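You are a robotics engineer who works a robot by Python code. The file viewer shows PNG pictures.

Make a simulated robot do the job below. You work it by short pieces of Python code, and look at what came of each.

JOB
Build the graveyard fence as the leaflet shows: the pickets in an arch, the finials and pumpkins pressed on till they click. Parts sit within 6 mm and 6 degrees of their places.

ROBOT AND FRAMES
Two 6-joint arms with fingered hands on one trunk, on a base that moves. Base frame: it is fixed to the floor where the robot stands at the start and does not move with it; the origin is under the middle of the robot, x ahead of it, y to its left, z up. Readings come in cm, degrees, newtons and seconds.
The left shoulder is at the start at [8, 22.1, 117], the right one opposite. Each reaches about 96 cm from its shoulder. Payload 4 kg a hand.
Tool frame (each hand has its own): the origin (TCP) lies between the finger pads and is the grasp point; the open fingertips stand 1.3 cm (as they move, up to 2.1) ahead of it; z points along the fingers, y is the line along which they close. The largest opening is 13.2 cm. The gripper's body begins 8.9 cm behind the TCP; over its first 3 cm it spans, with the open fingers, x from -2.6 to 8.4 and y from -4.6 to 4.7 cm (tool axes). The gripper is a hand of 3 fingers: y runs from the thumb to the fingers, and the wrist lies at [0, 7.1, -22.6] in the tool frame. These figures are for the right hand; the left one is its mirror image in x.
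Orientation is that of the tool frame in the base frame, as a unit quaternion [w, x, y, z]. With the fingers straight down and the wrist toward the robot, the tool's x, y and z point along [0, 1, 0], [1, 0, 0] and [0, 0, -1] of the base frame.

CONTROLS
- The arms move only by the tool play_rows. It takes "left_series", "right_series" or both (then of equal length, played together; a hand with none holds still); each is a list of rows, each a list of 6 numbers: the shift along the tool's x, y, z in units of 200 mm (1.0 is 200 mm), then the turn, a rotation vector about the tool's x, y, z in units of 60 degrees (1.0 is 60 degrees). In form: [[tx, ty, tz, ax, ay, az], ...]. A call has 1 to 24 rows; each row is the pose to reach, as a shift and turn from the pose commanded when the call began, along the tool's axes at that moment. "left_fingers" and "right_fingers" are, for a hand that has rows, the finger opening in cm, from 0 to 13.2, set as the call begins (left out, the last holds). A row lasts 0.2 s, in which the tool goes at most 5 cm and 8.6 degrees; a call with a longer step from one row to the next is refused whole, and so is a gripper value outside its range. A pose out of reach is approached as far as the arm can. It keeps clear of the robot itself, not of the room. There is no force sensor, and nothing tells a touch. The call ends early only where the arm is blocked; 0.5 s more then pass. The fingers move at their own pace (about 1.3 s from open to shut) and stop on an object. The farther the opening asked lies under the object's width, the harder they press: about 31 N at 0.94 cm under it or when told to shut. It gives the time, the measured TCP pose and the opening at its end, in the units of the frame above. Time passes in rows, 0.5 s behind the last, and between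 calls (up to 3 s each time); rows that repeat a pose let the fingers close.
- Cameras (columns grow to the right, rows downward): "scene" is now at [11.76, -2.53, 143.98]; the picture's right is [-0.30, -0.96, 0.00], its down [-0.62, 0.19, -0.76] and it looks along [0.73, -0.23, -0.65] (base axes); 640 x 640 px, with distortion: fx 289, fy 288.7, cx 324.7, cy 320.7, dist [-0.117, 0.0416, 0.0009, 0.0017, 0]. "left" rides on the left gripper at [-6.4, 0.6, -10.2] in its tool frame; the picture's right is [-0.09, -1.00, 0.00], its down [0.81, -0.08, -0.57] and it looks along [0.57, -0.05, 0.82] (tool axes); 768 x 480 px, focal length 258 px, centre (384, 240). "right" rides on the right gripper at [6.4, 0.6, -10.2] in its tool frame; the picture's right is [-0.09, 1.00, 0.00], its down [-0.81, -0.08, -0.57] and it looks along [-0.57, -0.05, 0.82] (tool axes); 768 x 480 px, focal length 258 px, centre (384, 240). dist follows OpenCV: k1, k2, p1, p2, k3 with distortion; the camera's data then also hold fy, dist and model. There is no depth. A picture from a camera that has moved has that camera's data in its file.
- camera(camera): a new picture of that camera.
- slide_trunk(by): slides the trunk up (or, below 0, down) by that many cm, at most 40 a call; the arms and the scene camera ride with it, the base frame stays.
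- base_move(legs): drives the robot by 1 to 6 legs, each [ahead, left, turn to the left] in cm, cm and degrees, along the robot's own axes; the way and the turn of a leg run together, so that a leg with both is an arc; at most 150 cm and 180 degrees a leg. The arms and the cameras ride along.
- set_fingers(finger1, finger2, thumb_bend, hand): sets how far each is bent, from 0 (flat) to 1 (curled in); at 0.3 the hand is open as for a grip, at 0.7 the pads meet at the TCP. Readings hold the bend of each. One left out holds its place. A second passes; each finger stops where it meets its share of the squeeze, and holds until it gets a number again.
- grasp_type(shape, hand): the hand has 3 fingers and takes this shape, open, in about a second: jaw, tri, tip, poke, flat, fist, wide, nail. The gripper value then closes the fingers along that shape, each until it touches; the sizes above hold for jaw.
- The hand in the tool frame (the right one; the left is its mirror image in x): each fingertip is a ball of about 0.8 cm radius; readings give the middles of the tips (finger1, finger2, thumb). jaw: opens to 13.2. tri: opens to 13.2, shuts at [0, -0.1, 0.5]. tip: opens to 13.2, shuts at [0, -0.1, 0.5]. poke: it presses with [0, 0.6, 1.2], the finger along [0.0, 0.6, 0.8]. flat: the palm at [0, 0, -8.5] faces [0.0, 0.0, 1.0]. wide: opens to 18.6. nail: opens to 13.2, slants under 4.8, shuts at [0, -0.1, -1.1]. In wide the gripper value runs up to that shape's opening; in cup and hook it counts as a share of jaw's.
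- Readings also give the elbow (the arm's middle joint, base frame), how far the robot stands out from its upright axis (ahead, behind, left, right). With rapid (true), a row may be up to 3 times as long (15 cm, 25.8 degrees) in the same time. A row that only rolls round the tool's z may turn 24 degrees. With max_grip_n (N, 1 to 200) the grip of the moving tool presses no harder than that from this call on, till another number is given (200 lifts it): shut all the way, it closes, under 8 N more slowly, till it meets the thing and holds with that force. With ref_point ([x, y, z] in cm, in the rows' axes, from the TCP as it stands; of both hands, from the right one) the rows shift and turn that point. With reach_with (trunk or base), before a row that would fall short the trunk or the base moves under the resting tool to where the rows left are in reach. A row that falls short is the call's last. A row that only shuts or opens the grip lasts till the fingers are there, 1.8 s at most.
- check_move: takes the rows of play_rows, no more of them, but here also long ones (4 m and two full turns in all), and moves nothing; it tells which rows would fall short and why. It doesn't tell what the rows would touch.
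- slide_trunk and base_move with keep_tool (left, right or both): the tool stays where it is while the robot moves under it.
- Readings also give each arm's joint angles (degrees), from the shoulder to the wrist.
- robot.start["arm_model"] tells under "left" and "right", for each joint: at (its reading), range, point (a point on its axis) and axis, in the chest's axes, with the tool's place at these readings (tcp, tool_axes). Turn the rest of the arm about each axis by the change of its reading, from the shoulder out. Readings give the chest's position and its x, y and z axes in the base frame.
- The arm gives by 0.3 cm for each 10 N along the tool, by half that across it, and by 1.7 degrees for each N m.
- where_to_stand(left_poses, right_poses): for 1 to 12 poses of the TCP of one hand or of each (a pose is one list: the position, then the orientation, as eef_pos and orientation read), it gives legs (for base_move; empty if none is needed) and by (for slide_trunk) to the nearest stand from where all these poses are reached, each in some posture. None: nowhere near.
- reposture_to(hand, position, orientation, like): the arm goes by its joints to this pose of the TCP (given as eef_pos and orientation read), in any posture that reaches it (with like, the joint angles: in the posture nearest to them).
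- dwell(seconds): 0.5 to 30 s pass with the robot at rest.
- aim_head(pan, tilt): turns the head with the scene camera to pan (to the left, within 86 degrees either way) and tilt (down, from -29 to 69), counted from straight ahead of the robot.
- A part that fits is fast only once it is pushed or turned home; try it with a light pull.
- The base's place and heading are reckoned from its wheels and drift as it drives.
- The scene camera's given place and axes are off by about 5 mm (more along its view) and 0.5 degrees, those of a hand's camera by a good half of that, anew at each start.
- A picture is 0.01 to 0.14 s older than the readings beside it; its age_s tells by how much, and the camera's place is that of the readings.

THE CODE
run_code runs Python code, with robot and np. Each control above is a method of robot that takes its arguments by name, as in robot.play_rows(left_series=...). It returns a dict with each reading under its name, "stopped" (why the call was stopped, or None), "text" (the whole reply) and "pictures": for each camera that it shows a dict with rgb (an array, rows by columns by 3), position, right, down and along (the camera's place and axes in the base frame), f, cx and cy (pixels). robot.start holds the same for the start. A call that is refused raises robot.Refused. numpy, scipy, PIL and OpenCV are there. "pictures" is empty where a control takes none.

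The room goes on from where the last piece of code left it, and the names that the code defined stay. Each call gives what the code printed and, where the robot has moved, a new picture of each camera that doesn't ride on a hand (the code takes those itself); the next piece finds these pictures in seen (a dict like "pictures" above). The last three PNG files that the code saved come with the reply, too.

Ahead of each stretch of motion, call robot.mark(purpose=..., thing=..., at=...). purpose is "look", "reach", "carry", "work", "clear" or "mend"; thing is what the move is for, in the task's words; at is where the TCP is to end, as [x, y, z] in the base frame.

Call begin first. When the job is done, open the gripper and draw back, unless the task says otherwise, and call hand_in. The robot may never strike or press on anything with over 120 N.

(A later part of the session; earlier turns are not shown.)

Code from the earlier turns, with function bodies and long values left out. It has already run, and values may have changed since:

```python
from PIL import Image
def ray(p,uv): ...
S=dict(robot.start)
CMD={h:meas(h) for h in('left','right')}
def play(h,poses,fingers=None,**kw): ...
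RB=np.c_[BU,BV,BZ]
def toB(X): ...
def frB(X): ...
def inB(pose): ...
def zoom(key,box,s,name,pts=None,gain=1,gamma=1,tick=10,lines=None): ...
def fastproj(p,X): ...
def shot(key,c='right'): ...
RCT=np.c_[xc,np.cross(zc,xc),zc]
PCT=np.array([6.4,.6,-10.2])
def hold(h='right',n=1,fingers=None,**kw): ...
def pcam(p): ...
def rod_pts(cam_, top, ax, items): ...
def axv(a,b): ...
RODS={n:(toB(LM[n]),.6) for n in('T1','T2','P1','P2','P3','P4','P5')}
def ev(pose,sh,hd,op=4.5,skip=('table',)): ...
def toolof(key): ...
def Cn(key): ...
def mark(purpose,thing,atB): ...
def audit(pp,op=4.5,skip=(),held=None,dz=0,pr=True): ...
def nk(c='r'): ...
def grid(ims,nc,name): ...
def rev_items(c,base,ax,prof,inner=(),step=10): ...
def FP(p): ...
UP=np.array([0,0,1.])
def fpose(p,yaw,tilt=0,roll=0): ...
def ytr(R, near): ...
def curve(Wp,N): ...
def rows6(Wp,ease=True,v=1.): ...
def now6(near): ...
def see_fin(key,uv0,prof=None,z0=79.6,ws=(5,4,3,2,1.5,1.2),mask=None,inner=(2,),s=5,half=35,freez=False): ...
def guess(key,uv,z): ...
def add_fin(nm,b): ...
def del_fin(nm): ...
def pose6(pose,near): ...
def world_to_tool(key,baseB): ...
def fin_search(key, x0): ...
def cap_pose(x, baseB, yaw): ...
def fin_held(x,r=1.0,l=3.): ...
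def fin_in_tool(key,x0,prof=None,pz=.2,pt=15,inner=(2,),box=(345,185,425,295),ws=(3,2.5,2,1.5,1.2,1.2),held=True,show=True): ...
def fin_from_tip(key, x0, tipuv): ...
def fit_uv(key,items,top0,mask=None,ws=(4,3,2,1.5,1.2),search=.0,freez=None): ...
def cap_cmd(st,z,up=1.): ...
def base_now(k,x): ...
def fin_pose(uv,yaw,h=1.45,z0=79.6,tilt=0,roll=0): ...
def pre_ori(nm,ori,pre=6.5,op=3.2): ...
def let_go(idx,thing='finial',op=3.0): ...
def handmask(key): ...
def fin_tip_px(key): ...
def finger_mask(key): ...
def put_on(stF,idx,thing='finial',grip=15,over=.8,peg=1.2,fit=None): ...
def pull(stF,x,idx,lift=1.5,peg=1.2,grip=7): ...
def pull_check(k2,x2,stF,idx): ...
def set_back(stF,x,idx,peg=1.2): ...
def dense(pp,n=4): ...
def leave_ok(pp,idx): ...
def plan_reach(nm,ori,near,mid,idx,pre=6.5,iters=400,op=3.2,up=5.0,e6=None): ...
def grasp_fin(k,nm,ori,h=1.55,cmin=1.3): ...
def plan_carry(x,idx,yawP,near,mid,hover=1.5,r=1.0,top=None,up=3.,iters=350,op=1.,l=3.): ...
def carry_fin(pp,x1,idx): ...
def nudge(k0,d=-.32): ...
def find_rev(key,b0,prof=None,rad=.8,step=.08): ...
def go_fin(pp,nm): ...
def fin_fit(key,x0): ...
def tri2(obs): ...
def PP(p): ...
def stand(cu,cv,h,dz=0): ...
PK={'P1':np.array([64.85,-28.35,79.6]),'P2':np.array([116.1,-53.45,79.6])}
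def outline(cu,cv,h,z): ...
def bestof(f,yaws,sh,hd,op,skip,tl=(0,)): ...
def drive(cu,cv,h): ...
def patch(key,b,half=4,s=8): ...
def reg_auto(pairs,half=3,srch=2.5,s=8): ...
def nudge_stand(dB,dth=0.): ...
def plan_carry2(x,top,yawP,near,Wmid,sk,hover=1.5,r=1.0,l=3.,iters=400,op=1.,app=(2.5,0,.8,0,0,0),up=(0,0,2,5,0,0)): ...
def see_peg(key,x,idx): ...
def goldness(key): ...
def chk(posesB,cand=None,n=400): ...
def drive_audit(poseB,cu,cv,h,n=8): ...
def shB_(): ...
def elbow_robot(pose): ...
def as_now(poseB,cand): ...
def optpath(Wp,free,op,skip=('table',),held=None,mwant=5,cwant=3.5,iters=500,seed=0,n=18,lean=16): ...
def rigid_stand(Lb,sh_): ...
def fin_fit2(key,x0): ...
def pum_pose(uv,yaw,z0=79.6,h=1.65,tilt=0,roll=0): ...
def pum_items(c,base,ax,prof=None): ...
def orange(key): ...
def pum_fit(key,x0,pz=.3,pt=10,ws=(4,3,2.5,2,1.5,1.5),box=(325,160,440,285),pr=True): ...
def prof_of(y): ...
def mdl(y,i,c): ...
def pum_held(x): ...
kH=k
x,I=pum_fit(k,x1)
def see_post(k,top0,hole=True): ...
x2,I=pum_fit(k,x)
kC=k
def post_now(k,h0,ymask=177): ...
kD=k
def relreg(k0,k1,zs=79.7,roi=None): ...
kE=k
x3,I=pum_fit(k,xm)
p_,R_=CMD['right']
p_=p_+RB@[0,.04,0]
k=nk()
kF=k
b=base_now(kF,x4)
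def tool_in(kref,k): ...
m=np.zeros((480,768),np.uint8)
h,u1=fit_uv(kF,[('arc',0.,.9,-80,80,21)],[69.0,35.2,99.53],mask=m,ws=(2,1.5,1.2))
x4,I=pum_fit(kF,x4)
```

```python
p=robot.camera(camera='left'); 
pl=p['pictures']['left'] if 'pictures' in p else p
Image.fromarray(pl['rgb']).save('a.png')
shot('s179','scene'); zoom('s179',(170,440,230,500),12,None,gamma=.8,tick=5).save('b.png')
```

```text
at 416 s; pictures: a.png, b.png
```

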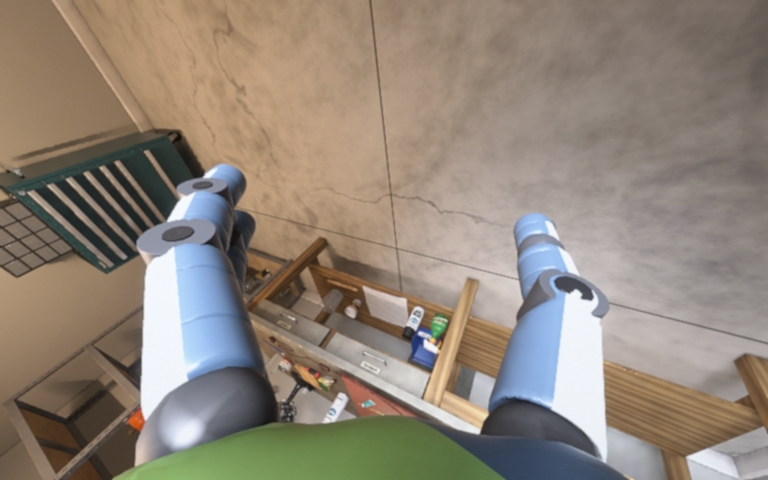

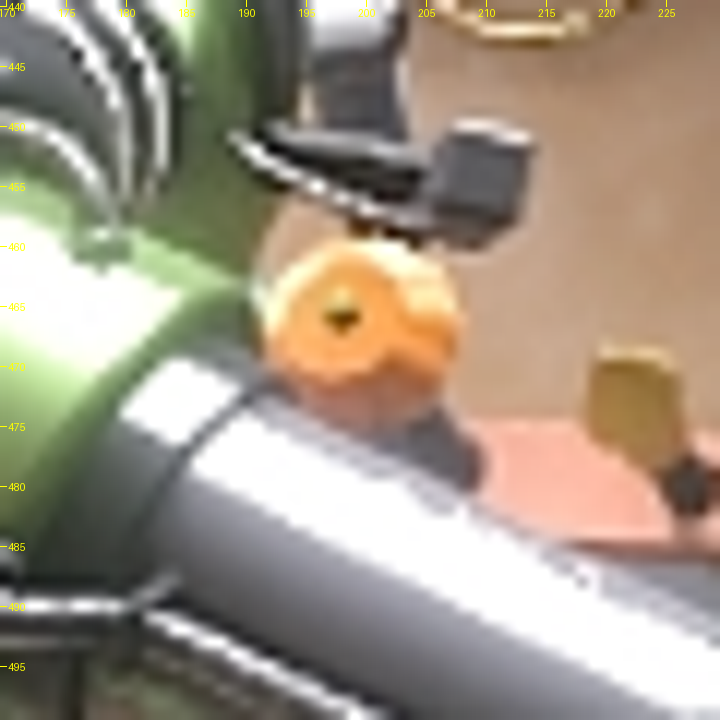

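```python
mark('mend','pumpkin',[69.0,35.15,108.0])
xm=np.array([-.17,.13,1.42,-8.6,.6]); stP=(kF,xm,np.array([69.05,35.3,106.3]))
pp=[cap_cmd(stP,106.45,0.),cap_cmd(stP,106.65,.6),cap_cmd(stP,106.65)]; pp[0]=(CMD['right'][0]+[0,0,.45],CMD['right'][1])
m,w=audit(pp+[cap_cmd(stP,104.2)],3.6,skip=('table','plate','postL'),held=pum_held(xm)); assert w[0]>1.5
play('right',pp,fingers=0,max_grip_n=12); print(S['right_fingertips']); k=nk(); shot(k); kG=k
x5,I=pum_fit(k,xm); b=base_now(k,x5); c=pcam(Cn(k)); print(b,fastproj(c,np.array([frB([69.05,35.2,99.53])])))
grid([I,zoom(k,(355,140,415,195),12,None,gamma=.8,tick=5)],2,'a.png')
```

```text
0 [ 68.99  35.02 107.77] m 29 D 63.9 [ -54.   67.  -43.  -86. -111.] [(3.0, 'f1', 'part'), (3.3, 't1', 'part')]
1 [ 68.99  35.21 107.81] m 27 D 65.3 [ -53.   62.  -42.  -88. -112.] [(3.1, 'f1', 'part'), (3.5, 't1', 'part')]
2 [ 69.03  35.26 107.81] m 26 D 66.3 [ -53.   59.  -41.  -89. -113.] [(3.2, 'f1', 'part'), (3.5, 't1', 'part')]
3 [ 69.03  35.26 105.36] m 21 D 67.3 [ -53.   54.  -41.  -85. -110.] [(2.8, 'f1', 'part'), (3.5, 'F1', 'part')]
rows 4 min margin 20.9 worst (2.8, 'f1', 'part')
right t 417.3 at [ 74.27  22.27 107.96] dev [ 0.05 -0.08  0.15] rot dev [-0.07 -0.02  0.07] open 3.45 chest z 157.9
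[[1.21, 2.54, 0.41], [-1.26, 2.3, 0.37], [-0.02, -2.37, 0.31]]
r180 base in tool [-0.1   0.1   1.44] tilt [-5.81  0.05] sd [0.03 0.02 0.03 0.5  0.33] med 0.31 116
[ 69.1   35.1  106.47] [[386.35 181.75]]
at 417 s; pictures: scene, a.png
```

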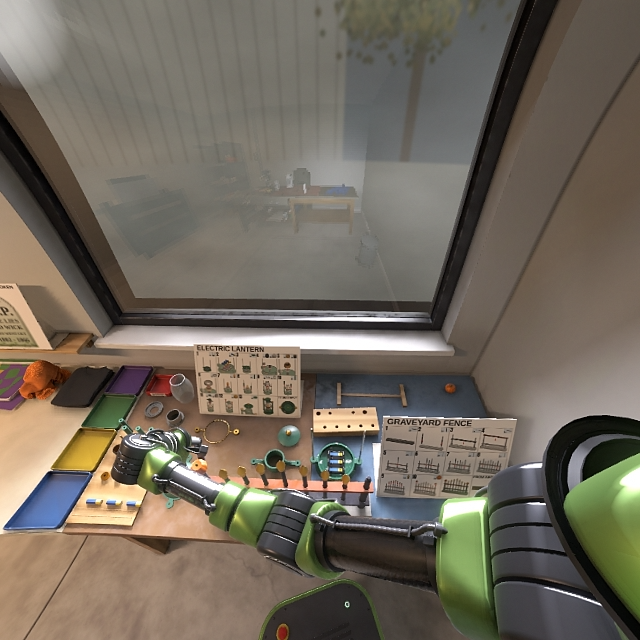

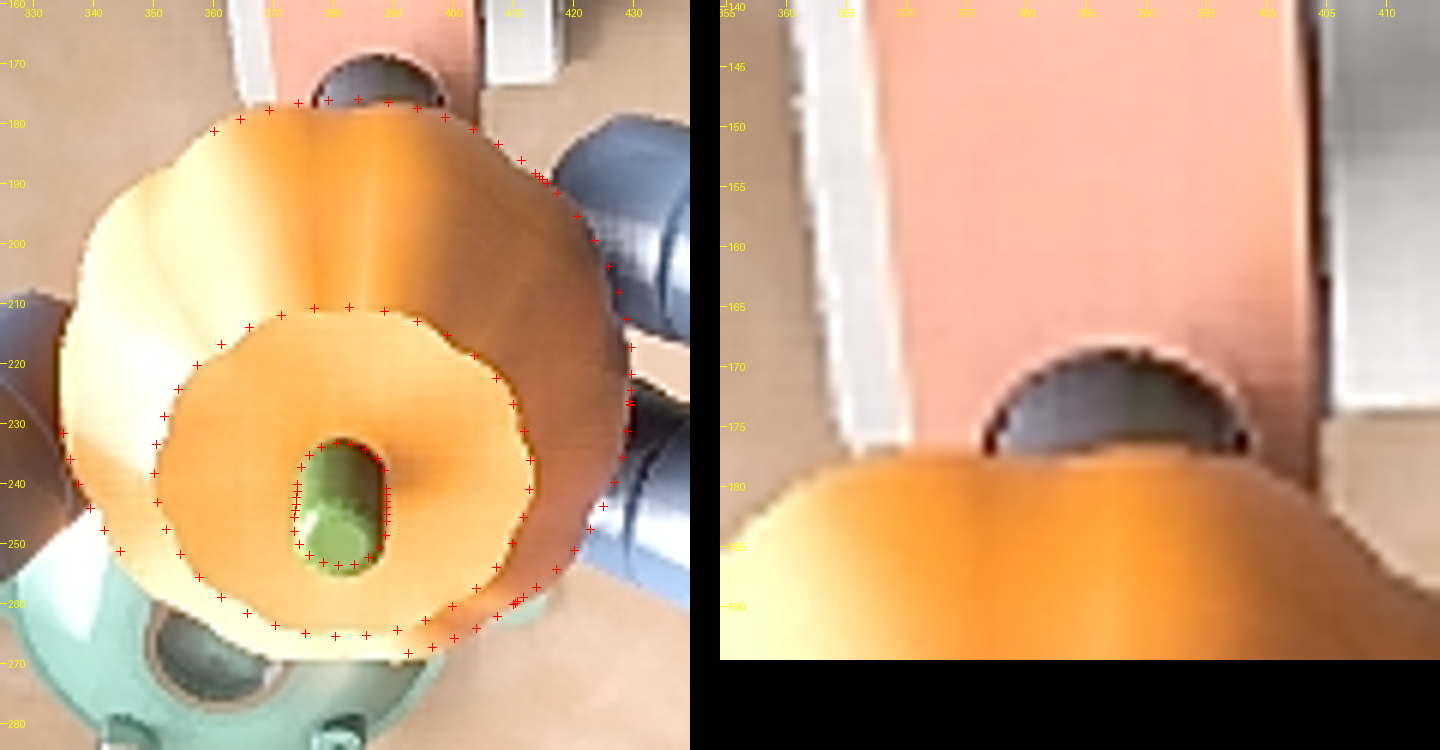

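```python
def hole_fit(k,uv_top,ymask,a=80):
    g0=guess(k,uv_top,99.53); c=pcam(Cn(k)); d=g0[:2]-toB(c['position'])[:2]; d/=np.linalg.norm(d); m=np.zeros((480,768),np.uint8); m[ymask:,:]=1
    return fit_uv(k,[('arc',0.,.9,-a,a,25)],np.r_[g0[:2]+d*.9,99.53],mask=m,ws=(2.5,2,1.5,1.2))
h,u1=hole_fit(kG,(387.5,168.3),176)
print('hole',h,'pumpkin base',b,'post top in tool',world_to_tool(kG,[h[0],h[1]+.02,b[2]]),'pumpkin',x5)
zoom(kG,(370,160,405,185),26,None,gamma=.8,pts=u1,tick=5).save('a.png')
```

```text
r180 [68.98 35.12] sd [0.02 0.01] med 0.11
hole [68.98 35.12 99.53] pumpkin base [ 69.1   35.1  106.47] post top in tool [-0.13  0.23  1.44 -8.64  0.64] pumpkin [-0.1   0.1   1.44 -5.81  0.05]
at 417 s; pictures: a.png
```

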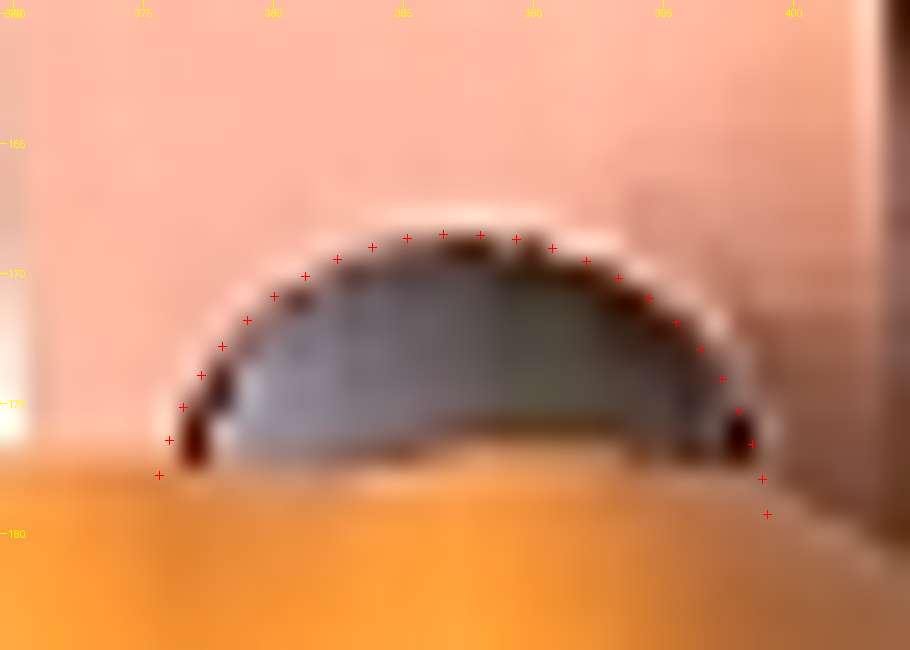

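```python
mark('carry','pumpkin',[69.0,35.2,106.5])
stP=(kG,np.array([-.1,.1,1.44,-5.8,.3]),np.array([69.04,35.25,106.3]))
play('right',[cap_cmd(stP,z) for z in(106.5,106.42,106.25,106.05,105.85)]); print(S['right_fingertips']); k=nk(); shot(k); kI=k
x6,I=pum_fit(k,x5); b=base_now(k,x6); print('base',b,'cmd tool',inB(CMD['right'])[0],'cam tool',toB(toolof(k)[0]))
grid([zoom(kG,(325,150,440,285),6,None,gamma=.7),zoom(k,(325,150,440,285),6,None,gamma=.7)],2,'a.png')
```

```text
right t 418.6 at [ 74.27  22.47 107.42] dev [0.1  0.04 0.23] rot dev [-0.27 -0.18  0.09] open 3.45 chest z 157.9
[[1.21, 2.54, 0.41], [-1.26, 2.3, 0.37], [-0.02, -2.37, 0.31]]
r181 base in tool [-0.09  0.1   1.44] tilt [-5.79  0.02] sd [0.03 0.02 0.03 0.47 0.32] med 0.28 116
base [ 68.89  35.22 105.97] cmd tool [ 68.97  35.34 107.19] cam tool [ 68.97  35.28 107.41]
at 419 s; pictures: scene, a.png
```

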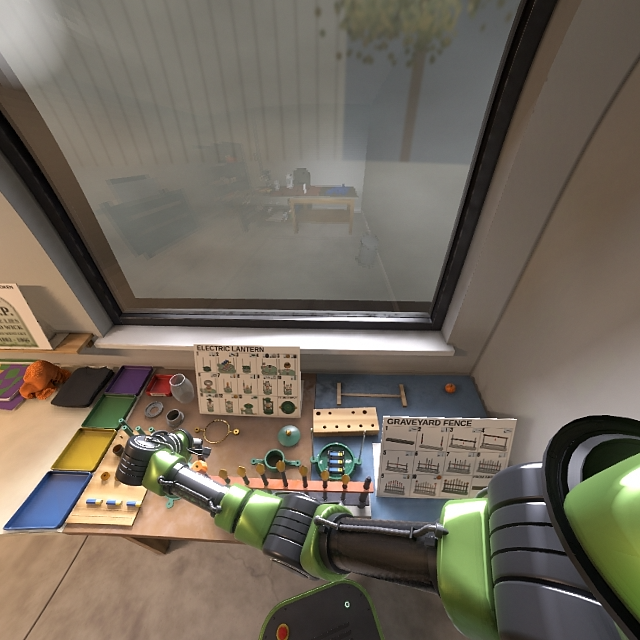

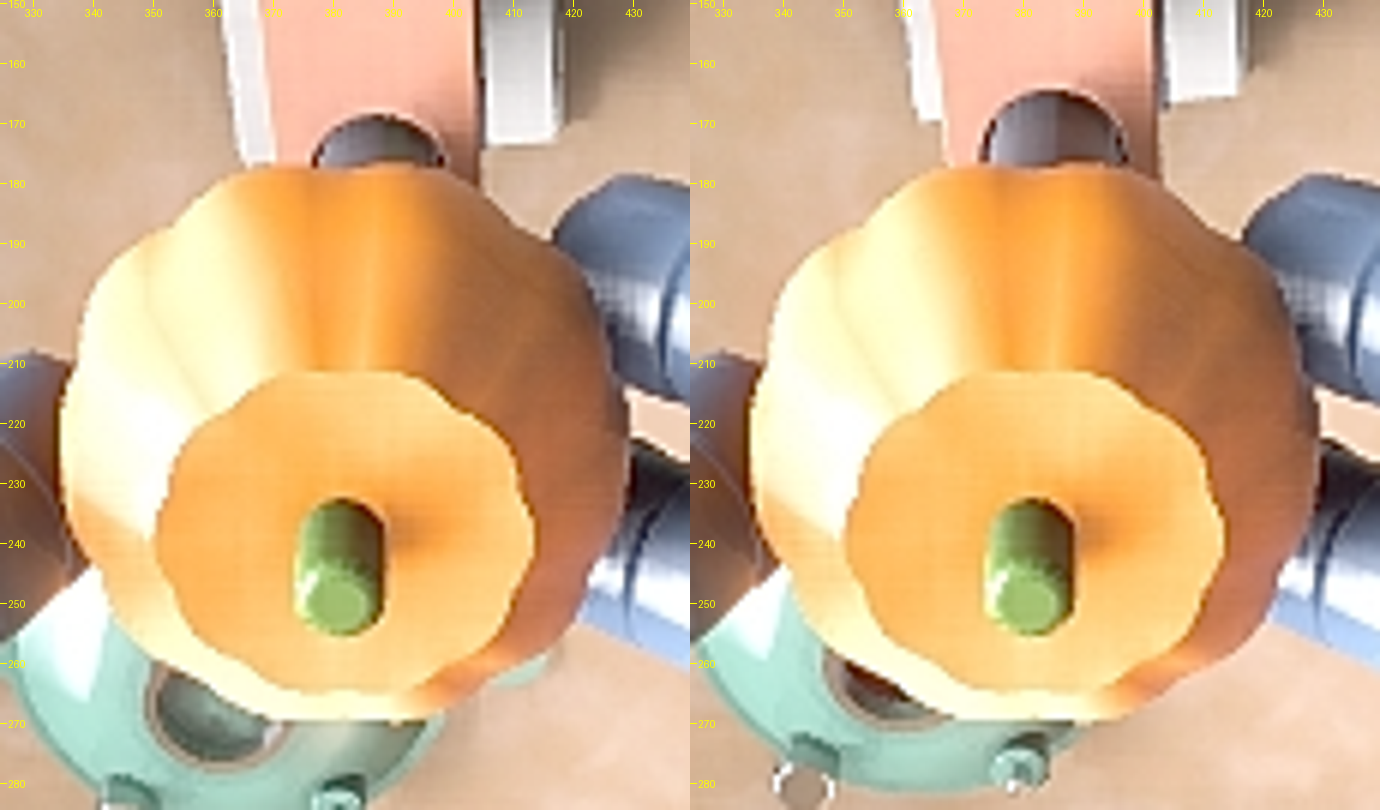

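```python
h,u1=hole_fit(kI,(385,164.2),176); print('post in tool',world_to_tool(kI,[h[0],h[1]+.02,b[2]]),'pumpkin',x6)
play('right',[cap_cmd(stP,z) for z in(105.6,105.35)]); print(S['right_fingertips']); k=nk(); shot(k); kJ=k
x7,I=pum_fit(k,x6); b=base_now(k,x7); print('base',b,'cmd tool',inB(CMD['right'])[0],'cam tool',toB(toolof(k)[0]))
grid([zoom(kI,(325,150,440,285),6,None,gamma=.7),zoom(k,(325,150,440,285),6,None,gamma=.7)],2,'a.png')
```

```text
r181 [68.9  35.11] sd [0.02 0.01] med 0.08
post in tool [-0.01  0.09  1.45 -6.04  0.62] pumpkin [-0.09  0.1   1.44 -5.79  0.02]
right t 419.6 at [ 74.17  22.39 106.91] dev [-0.   -0.04  0.22] rot dev [-0.27 -0.18 -0.08] open 3.45 chest z 157.9
[[1.21, 2.54, 0.41], [-1.26, 2.3, 0.37], [-0.02, -2.37, 0.31]]
r182 base in tool [-0.1   0.1   1.45] tilt [-5.84 -0.02] sd [0.02 0.01 0.03 0.47 0.33] med 0.26 119
base [ 68.9   35.31 105.3 ] cmd tool [ 68.97  35.34 106.69] cam tool [ 68.98  35.37 106.75]
at 420 s; pictures: scene, a.png
```

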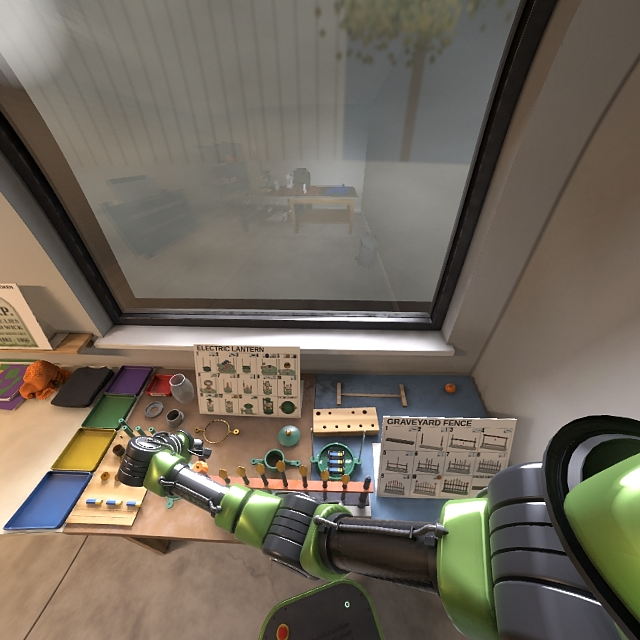

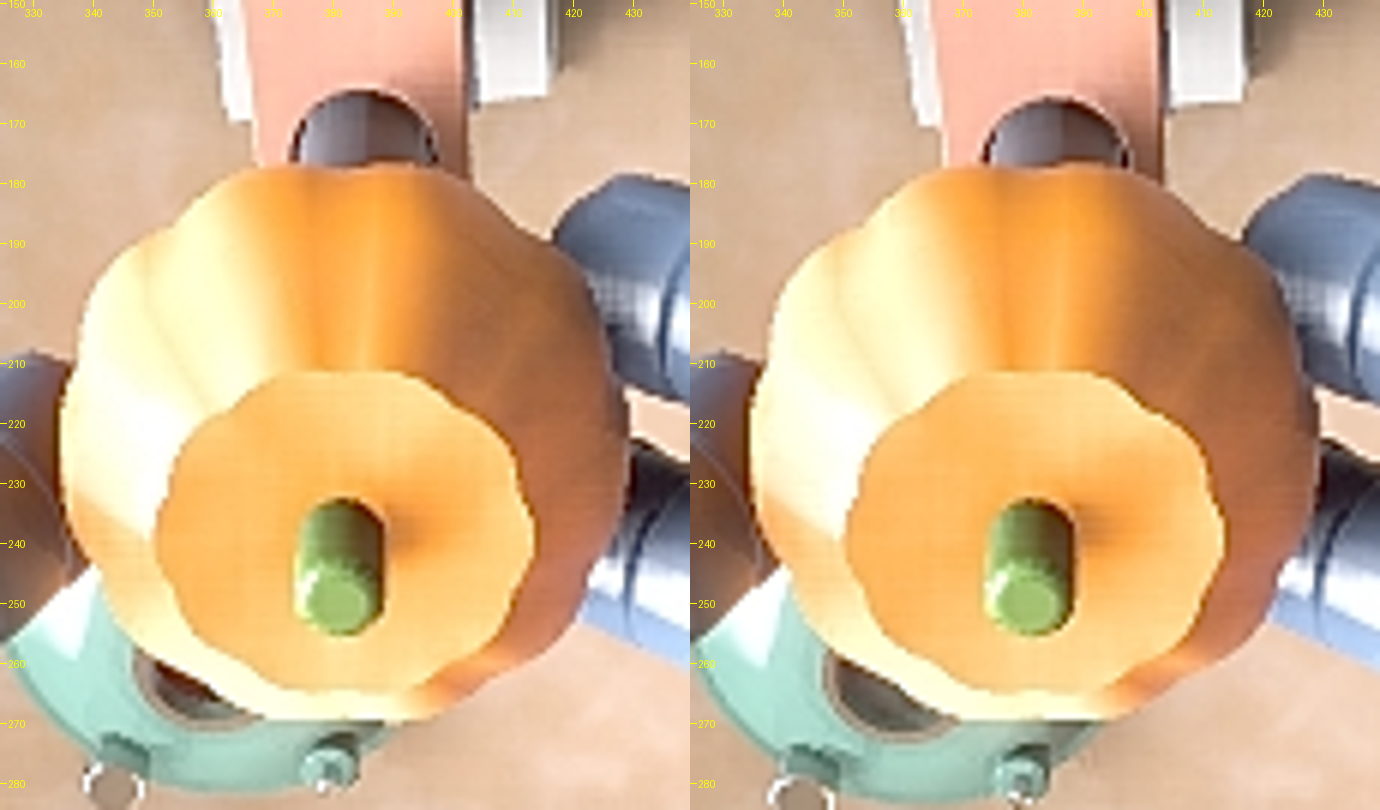

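```python
mark('work','pumpkin',[68.95,35.3,106.3])
stQ=(kJ,x7,np.array([68.92,35.24,106.3]))
p_,R_=CMD['right']; p_=p_+RB@[.02,-.04,0]
play('right',[(p_-[0,0,d],R_) for d in(.12,.25,.4,.7,1.0,1.25,1.25)],fingers=0,max_grip_n=28); print(S['right_fingertips']); k=nk(); shot(k); kK=k
x8,I=pum_fit(k,x7+[0,0,-.15,0,0]); b=base_now(k,x8); print('base',b,'cmd tool',inB(CMD['right'])[0],'cam tool',toB(toolof(k)[0]))
grid([zoom(kJ,(325,150,440,285),6,None,gamma=.7),zoom(k,(325,150,440,285),6,None,gamma=.7)],2,'a.png'); I.save('b.png')
```

```text
right t 421.3 at [ 74.36  22.67 106.25] dev [0.18 0.28 0.81] rot dev [ 0.04 -0.37  0.09] open 3.38 chest z 157.84
[[1.21, 2.54, 0.41], [-1.15, 2.31, 0.35], [0.08, -2.29, 0.36]]
r183 base in tool [-0.04  0.16  1.28] tilt [-6.05  0.48] sd [0.03 0.02 0.03 0.48 0.34] med 0.29 118
base [ 68.9   35.33 105.04] cmd tool [ 68.99  35.3  105.44] cam tool [ 69.05  35.43 106.31]
at 421 s; pictures: scene, a.png, b.png
```

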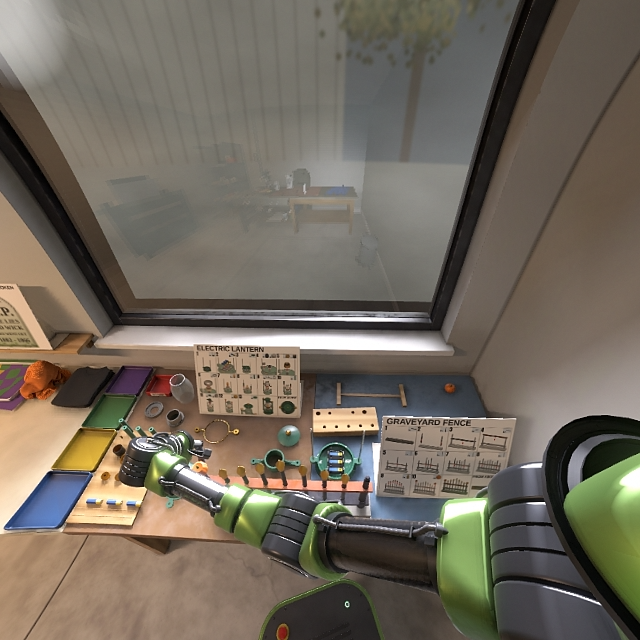

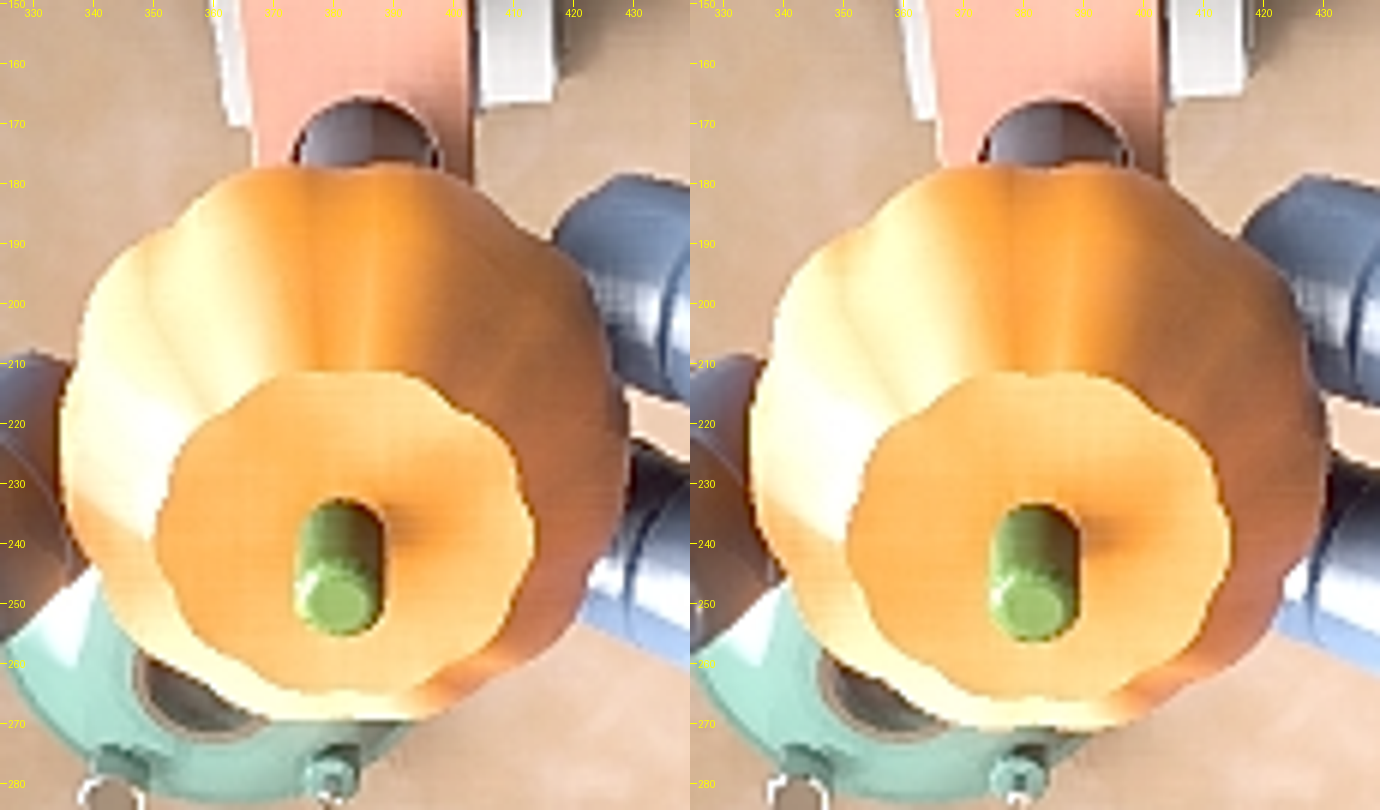

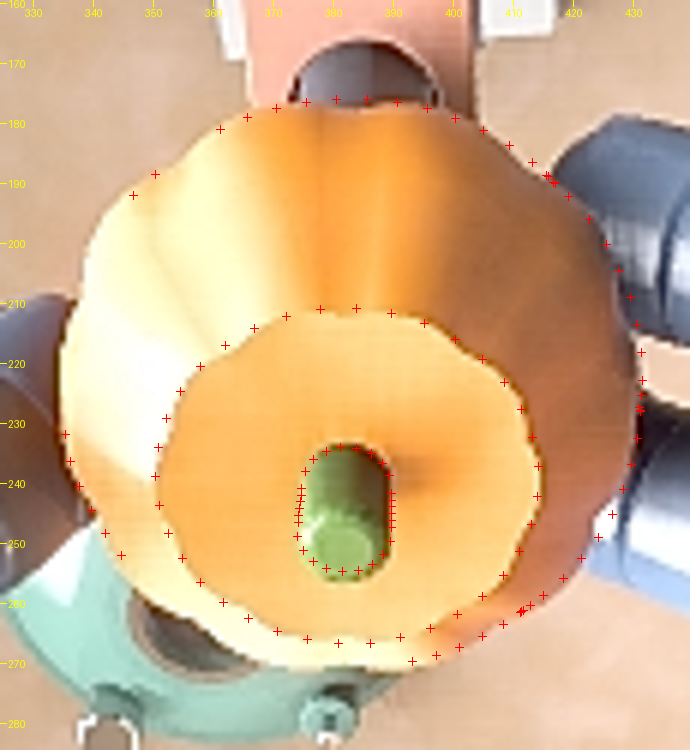

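```python
p0,R0=CMD['right']; pN=p0+[0,0,.82]
play('right',[(p0+[0,0,d],R0) for d in(.5,.9,1.25,1.55)],fingers=0,max_grip_n=12); print(S['right_fingertips']); k=nk(); shot(k); kL=k
x9,I=pum_fit(k,x8); b=base_now(k,x9); print('base',b,'cmd tool',inB(CMD['right'])[0],'cam tool',toB(toolof(k)[0]))
grid([zoom(q,(345,60,430,190),6,None,gamma=.8,tick=5) for q in(kJ,kK,k)],3,'a.png')
```

```text
right t 422.5 at [ 74.21  22.38 106.99] dev [ 0.02 -0.01 -0.  ] rot dev [-0.02 -0.11  0.24] open 3.25 chest z 157.86
[[1.22, 2.47, 0.52], [-1.15, 2.31, 0.35], [0.01, -2.48, 0.41]]
r184 base in tool [-0.11  0.06  1.49] tilt [-7.49  0.04] sd [0.02 0.01 0.02 0.42 0.32] med 0.27 127
base [ 68.96  35.23 105.39] cmd tool [ 68.99  35.3  106.99] cam tool [ 69.01  35.28 106.89]
at 423 s; pictures: scene, a.png
```

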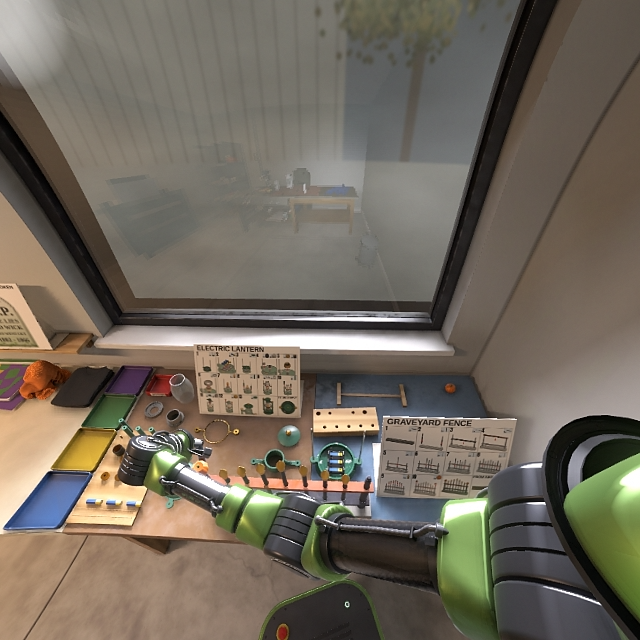

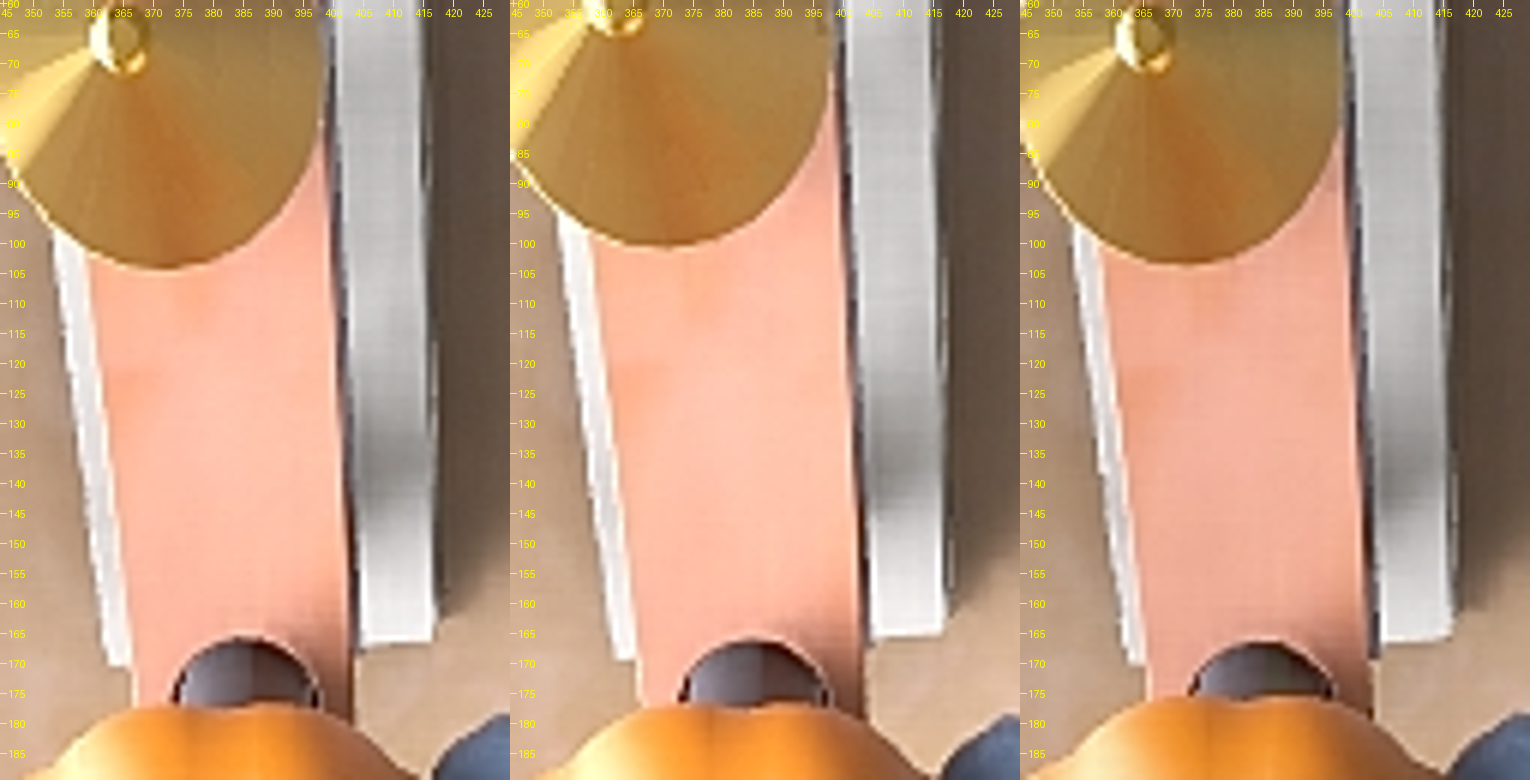

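```python
play('right',[(p0+[0,0,d],R0) for d in(1.9,2.2)]); print(S['right_fingertips']); k=nk(); shot(k); kM=k
x10,I=pum_fit(k,x9); b=base_now(k,x10); print('base',b,'cmd tool',inB(CMD['right'])[0],'cam tool',toB(toolof(k)[0]))
c=pcam(Cn(k)); L=[fastproj(c,rod_pts(c,frB([68.95,35.15,z_]),UP,[('arc',0.,.9,-80,80,25)])[0]) for z_ in(99.53,99.53+b[2]-105.04)]
grid([zoom(kL,(360,145,420,190),12,None,gamma=.8,tick=5),zoom(k,(360,145,420,190),12,None,gamma=.8,tick=5,lines=L)],2,'a.png')
```

```text
right t 423.7 at [ 74.09  22.44 107.64] dev [-0.1   0.05 -0.  ] rot dev [-0.02 -0.12  0.08] open 3.34 chest z 157.86
[[1.22, 2.47, 0.52], [-1.15, 2.31, 0.35], [0.01, -2.48, 0.41]]
r185 base in tool [-0.14  0.07  1.51] tilt [-7.55  0.34] sd [0.03 0.02 0.03 0.46 0.33] med 0.28 118
base [ 68.95  35.42 106.13] cmd tool [ 68.99  35.3  107.64] cam tool [ 69.02  35.44 107.65]
at 424 s; pictures: scene, a.png
```

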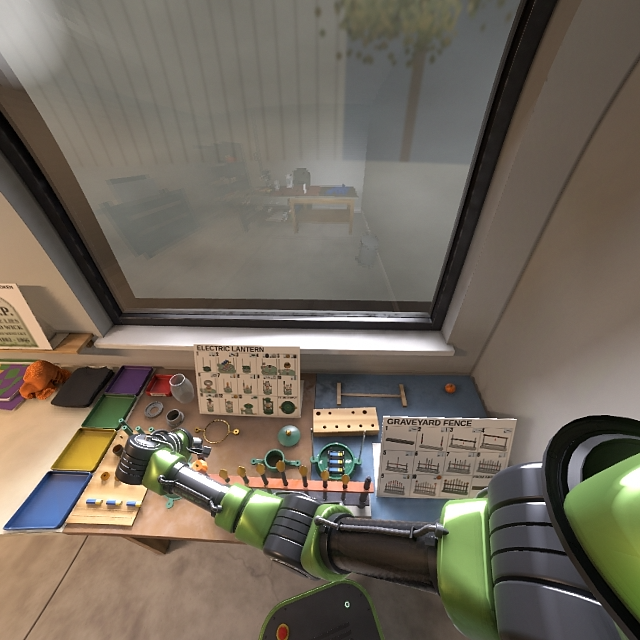

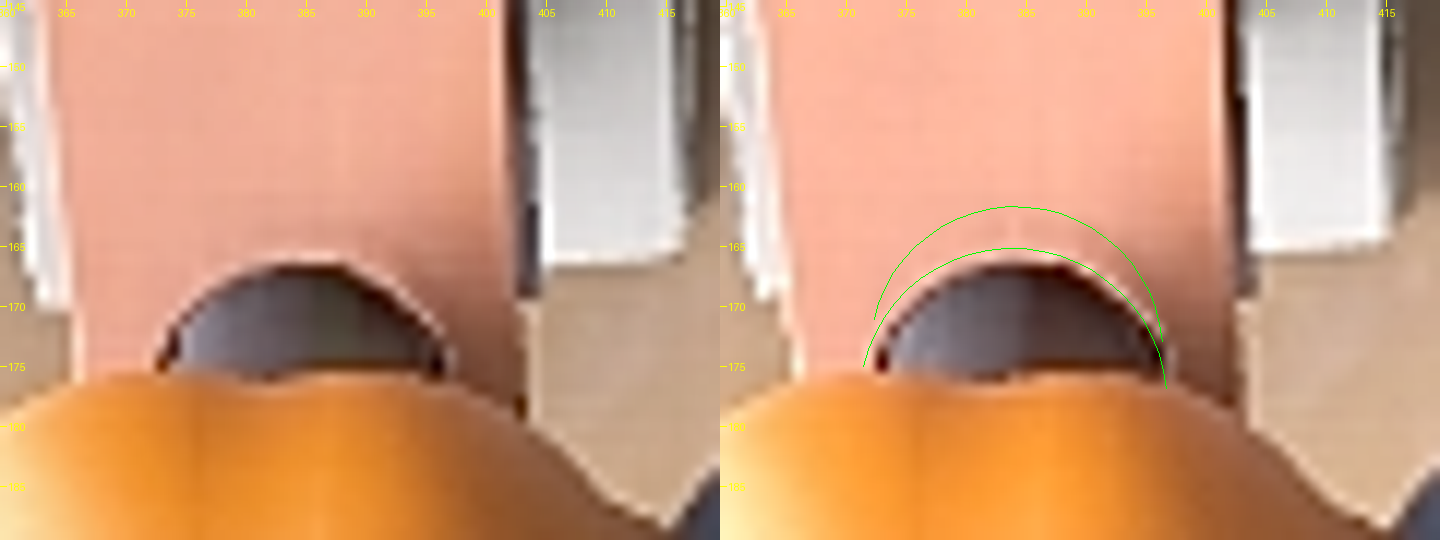

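```python
dv=RB@[0,-.08,0]
play('right',[(p0+dv+[0,0,d],R0) for d in(1.75,1.2,.85,.7)]); k=nk(); shot(k); kN=k
mark('clear','pumpkin',inB(CMD['right'])[0]+[0,0,6]); hold(fingers=5.8); k=nk(); shot(k); kO=k
x11,I=pum_fit(k,x8); b=base_now(k,x11); pa,Ra=toolof(k); print('base',b,'lean',np.degrees((RB.T@Ra@axv(*x11[3:]))[:2]))
h,u1=hole_fit(k,(385,166.5),177); print(h)
RODS['pumL']=(np.array([68.7,35.05,108.0]),2.3); RODS['stemL']=(np.array([68.7,35.05,108.7]),.4)
grid([I,zoom(k,(345,60,430,190),6,None,gamma=.8,tick=5,pts=u1)],2,'a.png')
```

```text
right t 425.1 at [ 74.14  22.47 106.45] dev [-0.03  0.16  0.31] rot dev [-0.02 -0.11  0.24] open 3.41 chest z 157.91
right t 426.3 at [ 74.16  22.3  106.2 ] dev [-0.01 -0.01  0.06] rot dev [-0.11 -0.18  0.25] open 5.69 chest z 157.91
r187 base in tool [-0.17  0.15  1.14] tilt [-6.12  0.44] sd [0.03 0.02 0.03 0.53 0.36] med 0.25 102
base [ 68.8   35.31 104.98] lean [0.16 0.05]
r187 [68.82 35.16] sd [0.02 0.01] med 0.10
[68.82 35.16 99.53]
at 426 s; pictures: scene, a.png
```

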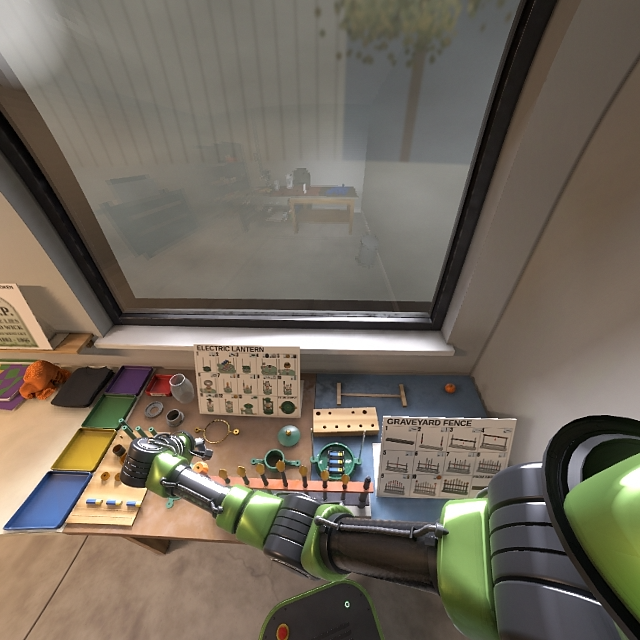

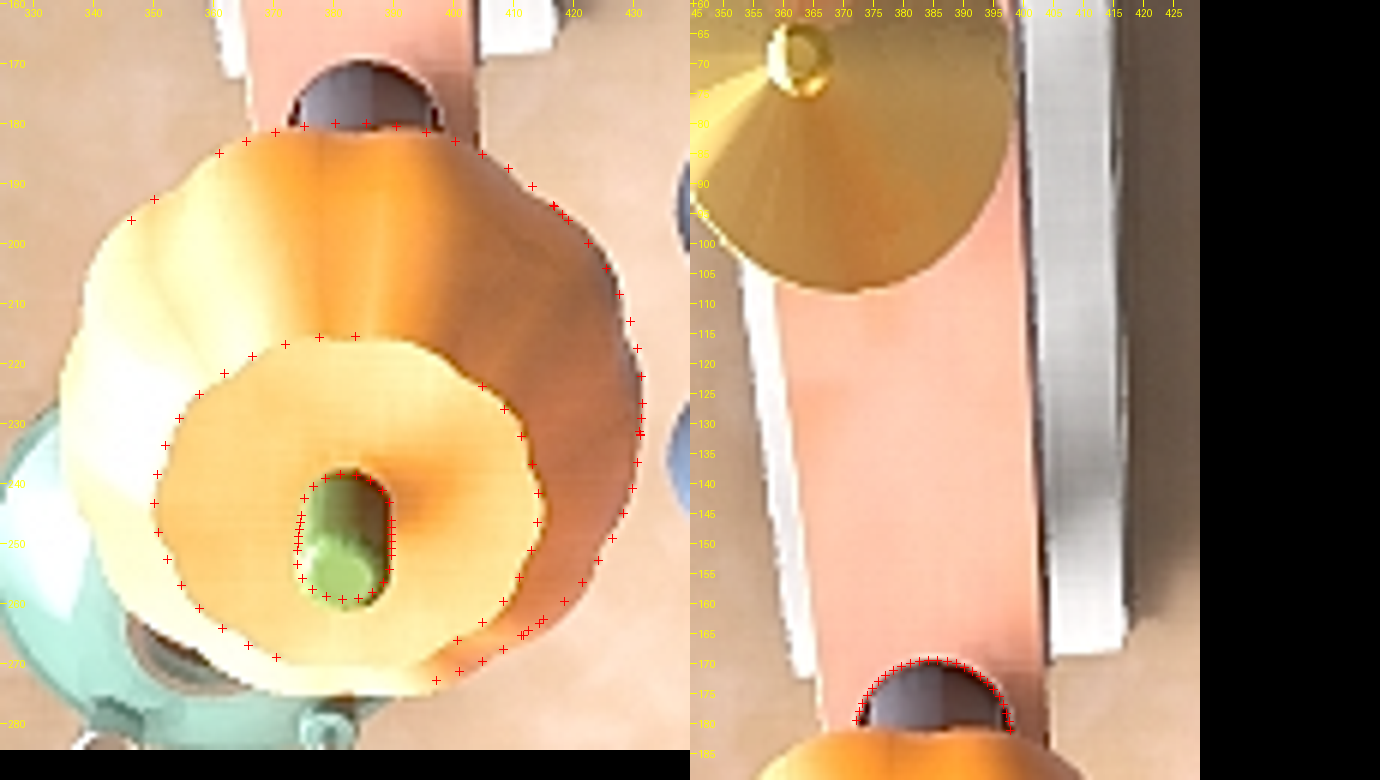

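```python
RODS['P2']=(np.array([116.1,-53.45,83.3]),2.2)
res=[]
for cu,cv,h,dz in [(cu,cv,h,dz) for cu in(39.3,) for cv in(-18,-22,-26,-30,-34) for h in(25,35,45,55,65) for dz in(0,-4,-8,-12)]:
    sh,hd=stand(cu,cv,h,dz); best=None
    for y in range(-110,-19,15):
        for t in(-10,0,10):
            for r in(-10,0,10):
                P=pum_pose(PK['P2'],y,tilt=t,roll=r); m,c=ev(P,sh,hd,6.,('table','plate','P2'))
                if m>3:
                    s=min(c[0],4)-.05*np.hypot(t,r)
                    if best is None or s>best[0]: best=(round(s,1),y,t,r,m,c)
    if best: res.append((best[0],(cu,cv,h,dz),best[1:]))
res.sort(key=lambda t:-t[0])
for r in res[:25]: print(r)
```

```text
(np.float64(3.5), (39.3, -26, 55, -4), (-50, 0, 10, 3.5, (4.0, 'leaf', 'fore1')))
(np.float64(3.5), (39.3, -30, 55, -4), (-80, 0, 10, 3.4, (4.4, 'sill', 'palm')))
(np.float64(3.5), (39.3, -30, 65, -8), (-110, 0, 10, 4.2, (4.1, 'sill', 'palm')))
(np.float64(3.5), (39.3, -34, 65, -4), (-80, 0, 10, 5.9, (4.1, 'leaf', 'fore1')))
(np.float64(3.4), (39.3, -30, 55, -8), (-110, 0, 10, 4.7, (3.9, 'leaf', 'fore1')))
(np.float64(3.4), (39.3, -30, 65, -4), (-65, 0, 10, 5.1, (3.9, 'leaf', 'fore1')))
(np.float64(3.4), (39.3, -34, 55, -4), (-80, 0, 10, 6.0, (3.9, 'leaf', 'fore1')))
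(np.float64(3.3), (39.3, -22, 55, -8), (-95, 0, 10, 3.8, (3.8, 'leaf', 'fore1')))
(np.float64(3.3), (39.3, -26, 45, -4), (-50, 0, 10, 3.4, (3.8, 'leaf', 'fore1')))
(np.float64(3.3), (39.3, -26, 45, -8), (-110, -10, 10, 4.3, (4.0, 'leaf', 'fore1')))
(np.float64(3.3), (39.3, -26, 65, -8), (-95, -10, 10, 4.6, (4.1, 'leaf', 'fore1')))
(np.float64(3.2), (39.3, -22, 45, -8), (-80, -10, 10, 3.7, (3.9, 'leaf', 'fore1')))
(np.float64(3.2), (39.3, -26, 55, -8), (-110, -10, 10, 5.4, (3.9, 'leaf', 'fore1')))
(np.float64(3.1), (39.3, -30, 45, -4), (-65, 0, 10, 5.1, (3.6, 'leaf', 'fore1')))
(np.float64(3.0), (39.3, -34, 35, -4), (-20, 0, 10, 3.1, (3.5, 'leaf', 'fore1')))
(np.float64(2.9), (39.3, -30, 65, -12), (-110, -10, 0, 5.6, (3.4, 'sill', 'flange')))
(np.float64(2.8), (39.3, -18, 45, -8), (-80, 0, 10, 3.4, (3.3, 'leaf', 'fore1')))
(np.float64(2.8), (39.3, -26, 35, -8), (-50, -10, 10, 3.8, (3.5, 'leaf', 'fore1')))
(np.float64(2.8), (39.3, -30, 45, -12), (-110, -10, 0, 5.5, (3.3, 'leaf', 'fore1')))
(np.float64(2.7), (39.3, -34, 55, -8), (-110, 0, 10, 6.8, (3.2, 'leaf', 'fore1')))
(np.float64(2.6), (39.3, -22, 65, -8), (-80, 0, 10, 4.9, (3.1, 'leaf', 'fore1')))
(np.float64(2.6), (39.3, -26, 45, -12), (-95, -10, 0, 5.0, (3.1, 'sill', 'palm')))
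(np.float64(2.6), (39.3, -26, 55, -12), (-95, -10, 0, 6.0, (3.1, 'sill', 'palm')))
(np.float64(2.6), (39.3, -30, 35, -8), (-95, -10, 10, 5.0, (3.3, 'leaf', 'fore1')))
(np.float64(2.6), (39.3, -34, 35, -12), (-95, -10, 0, 3.9, (3.1, 'sill', 'palm')))
at 426 s; pictures: none, as the robot has not moved
```

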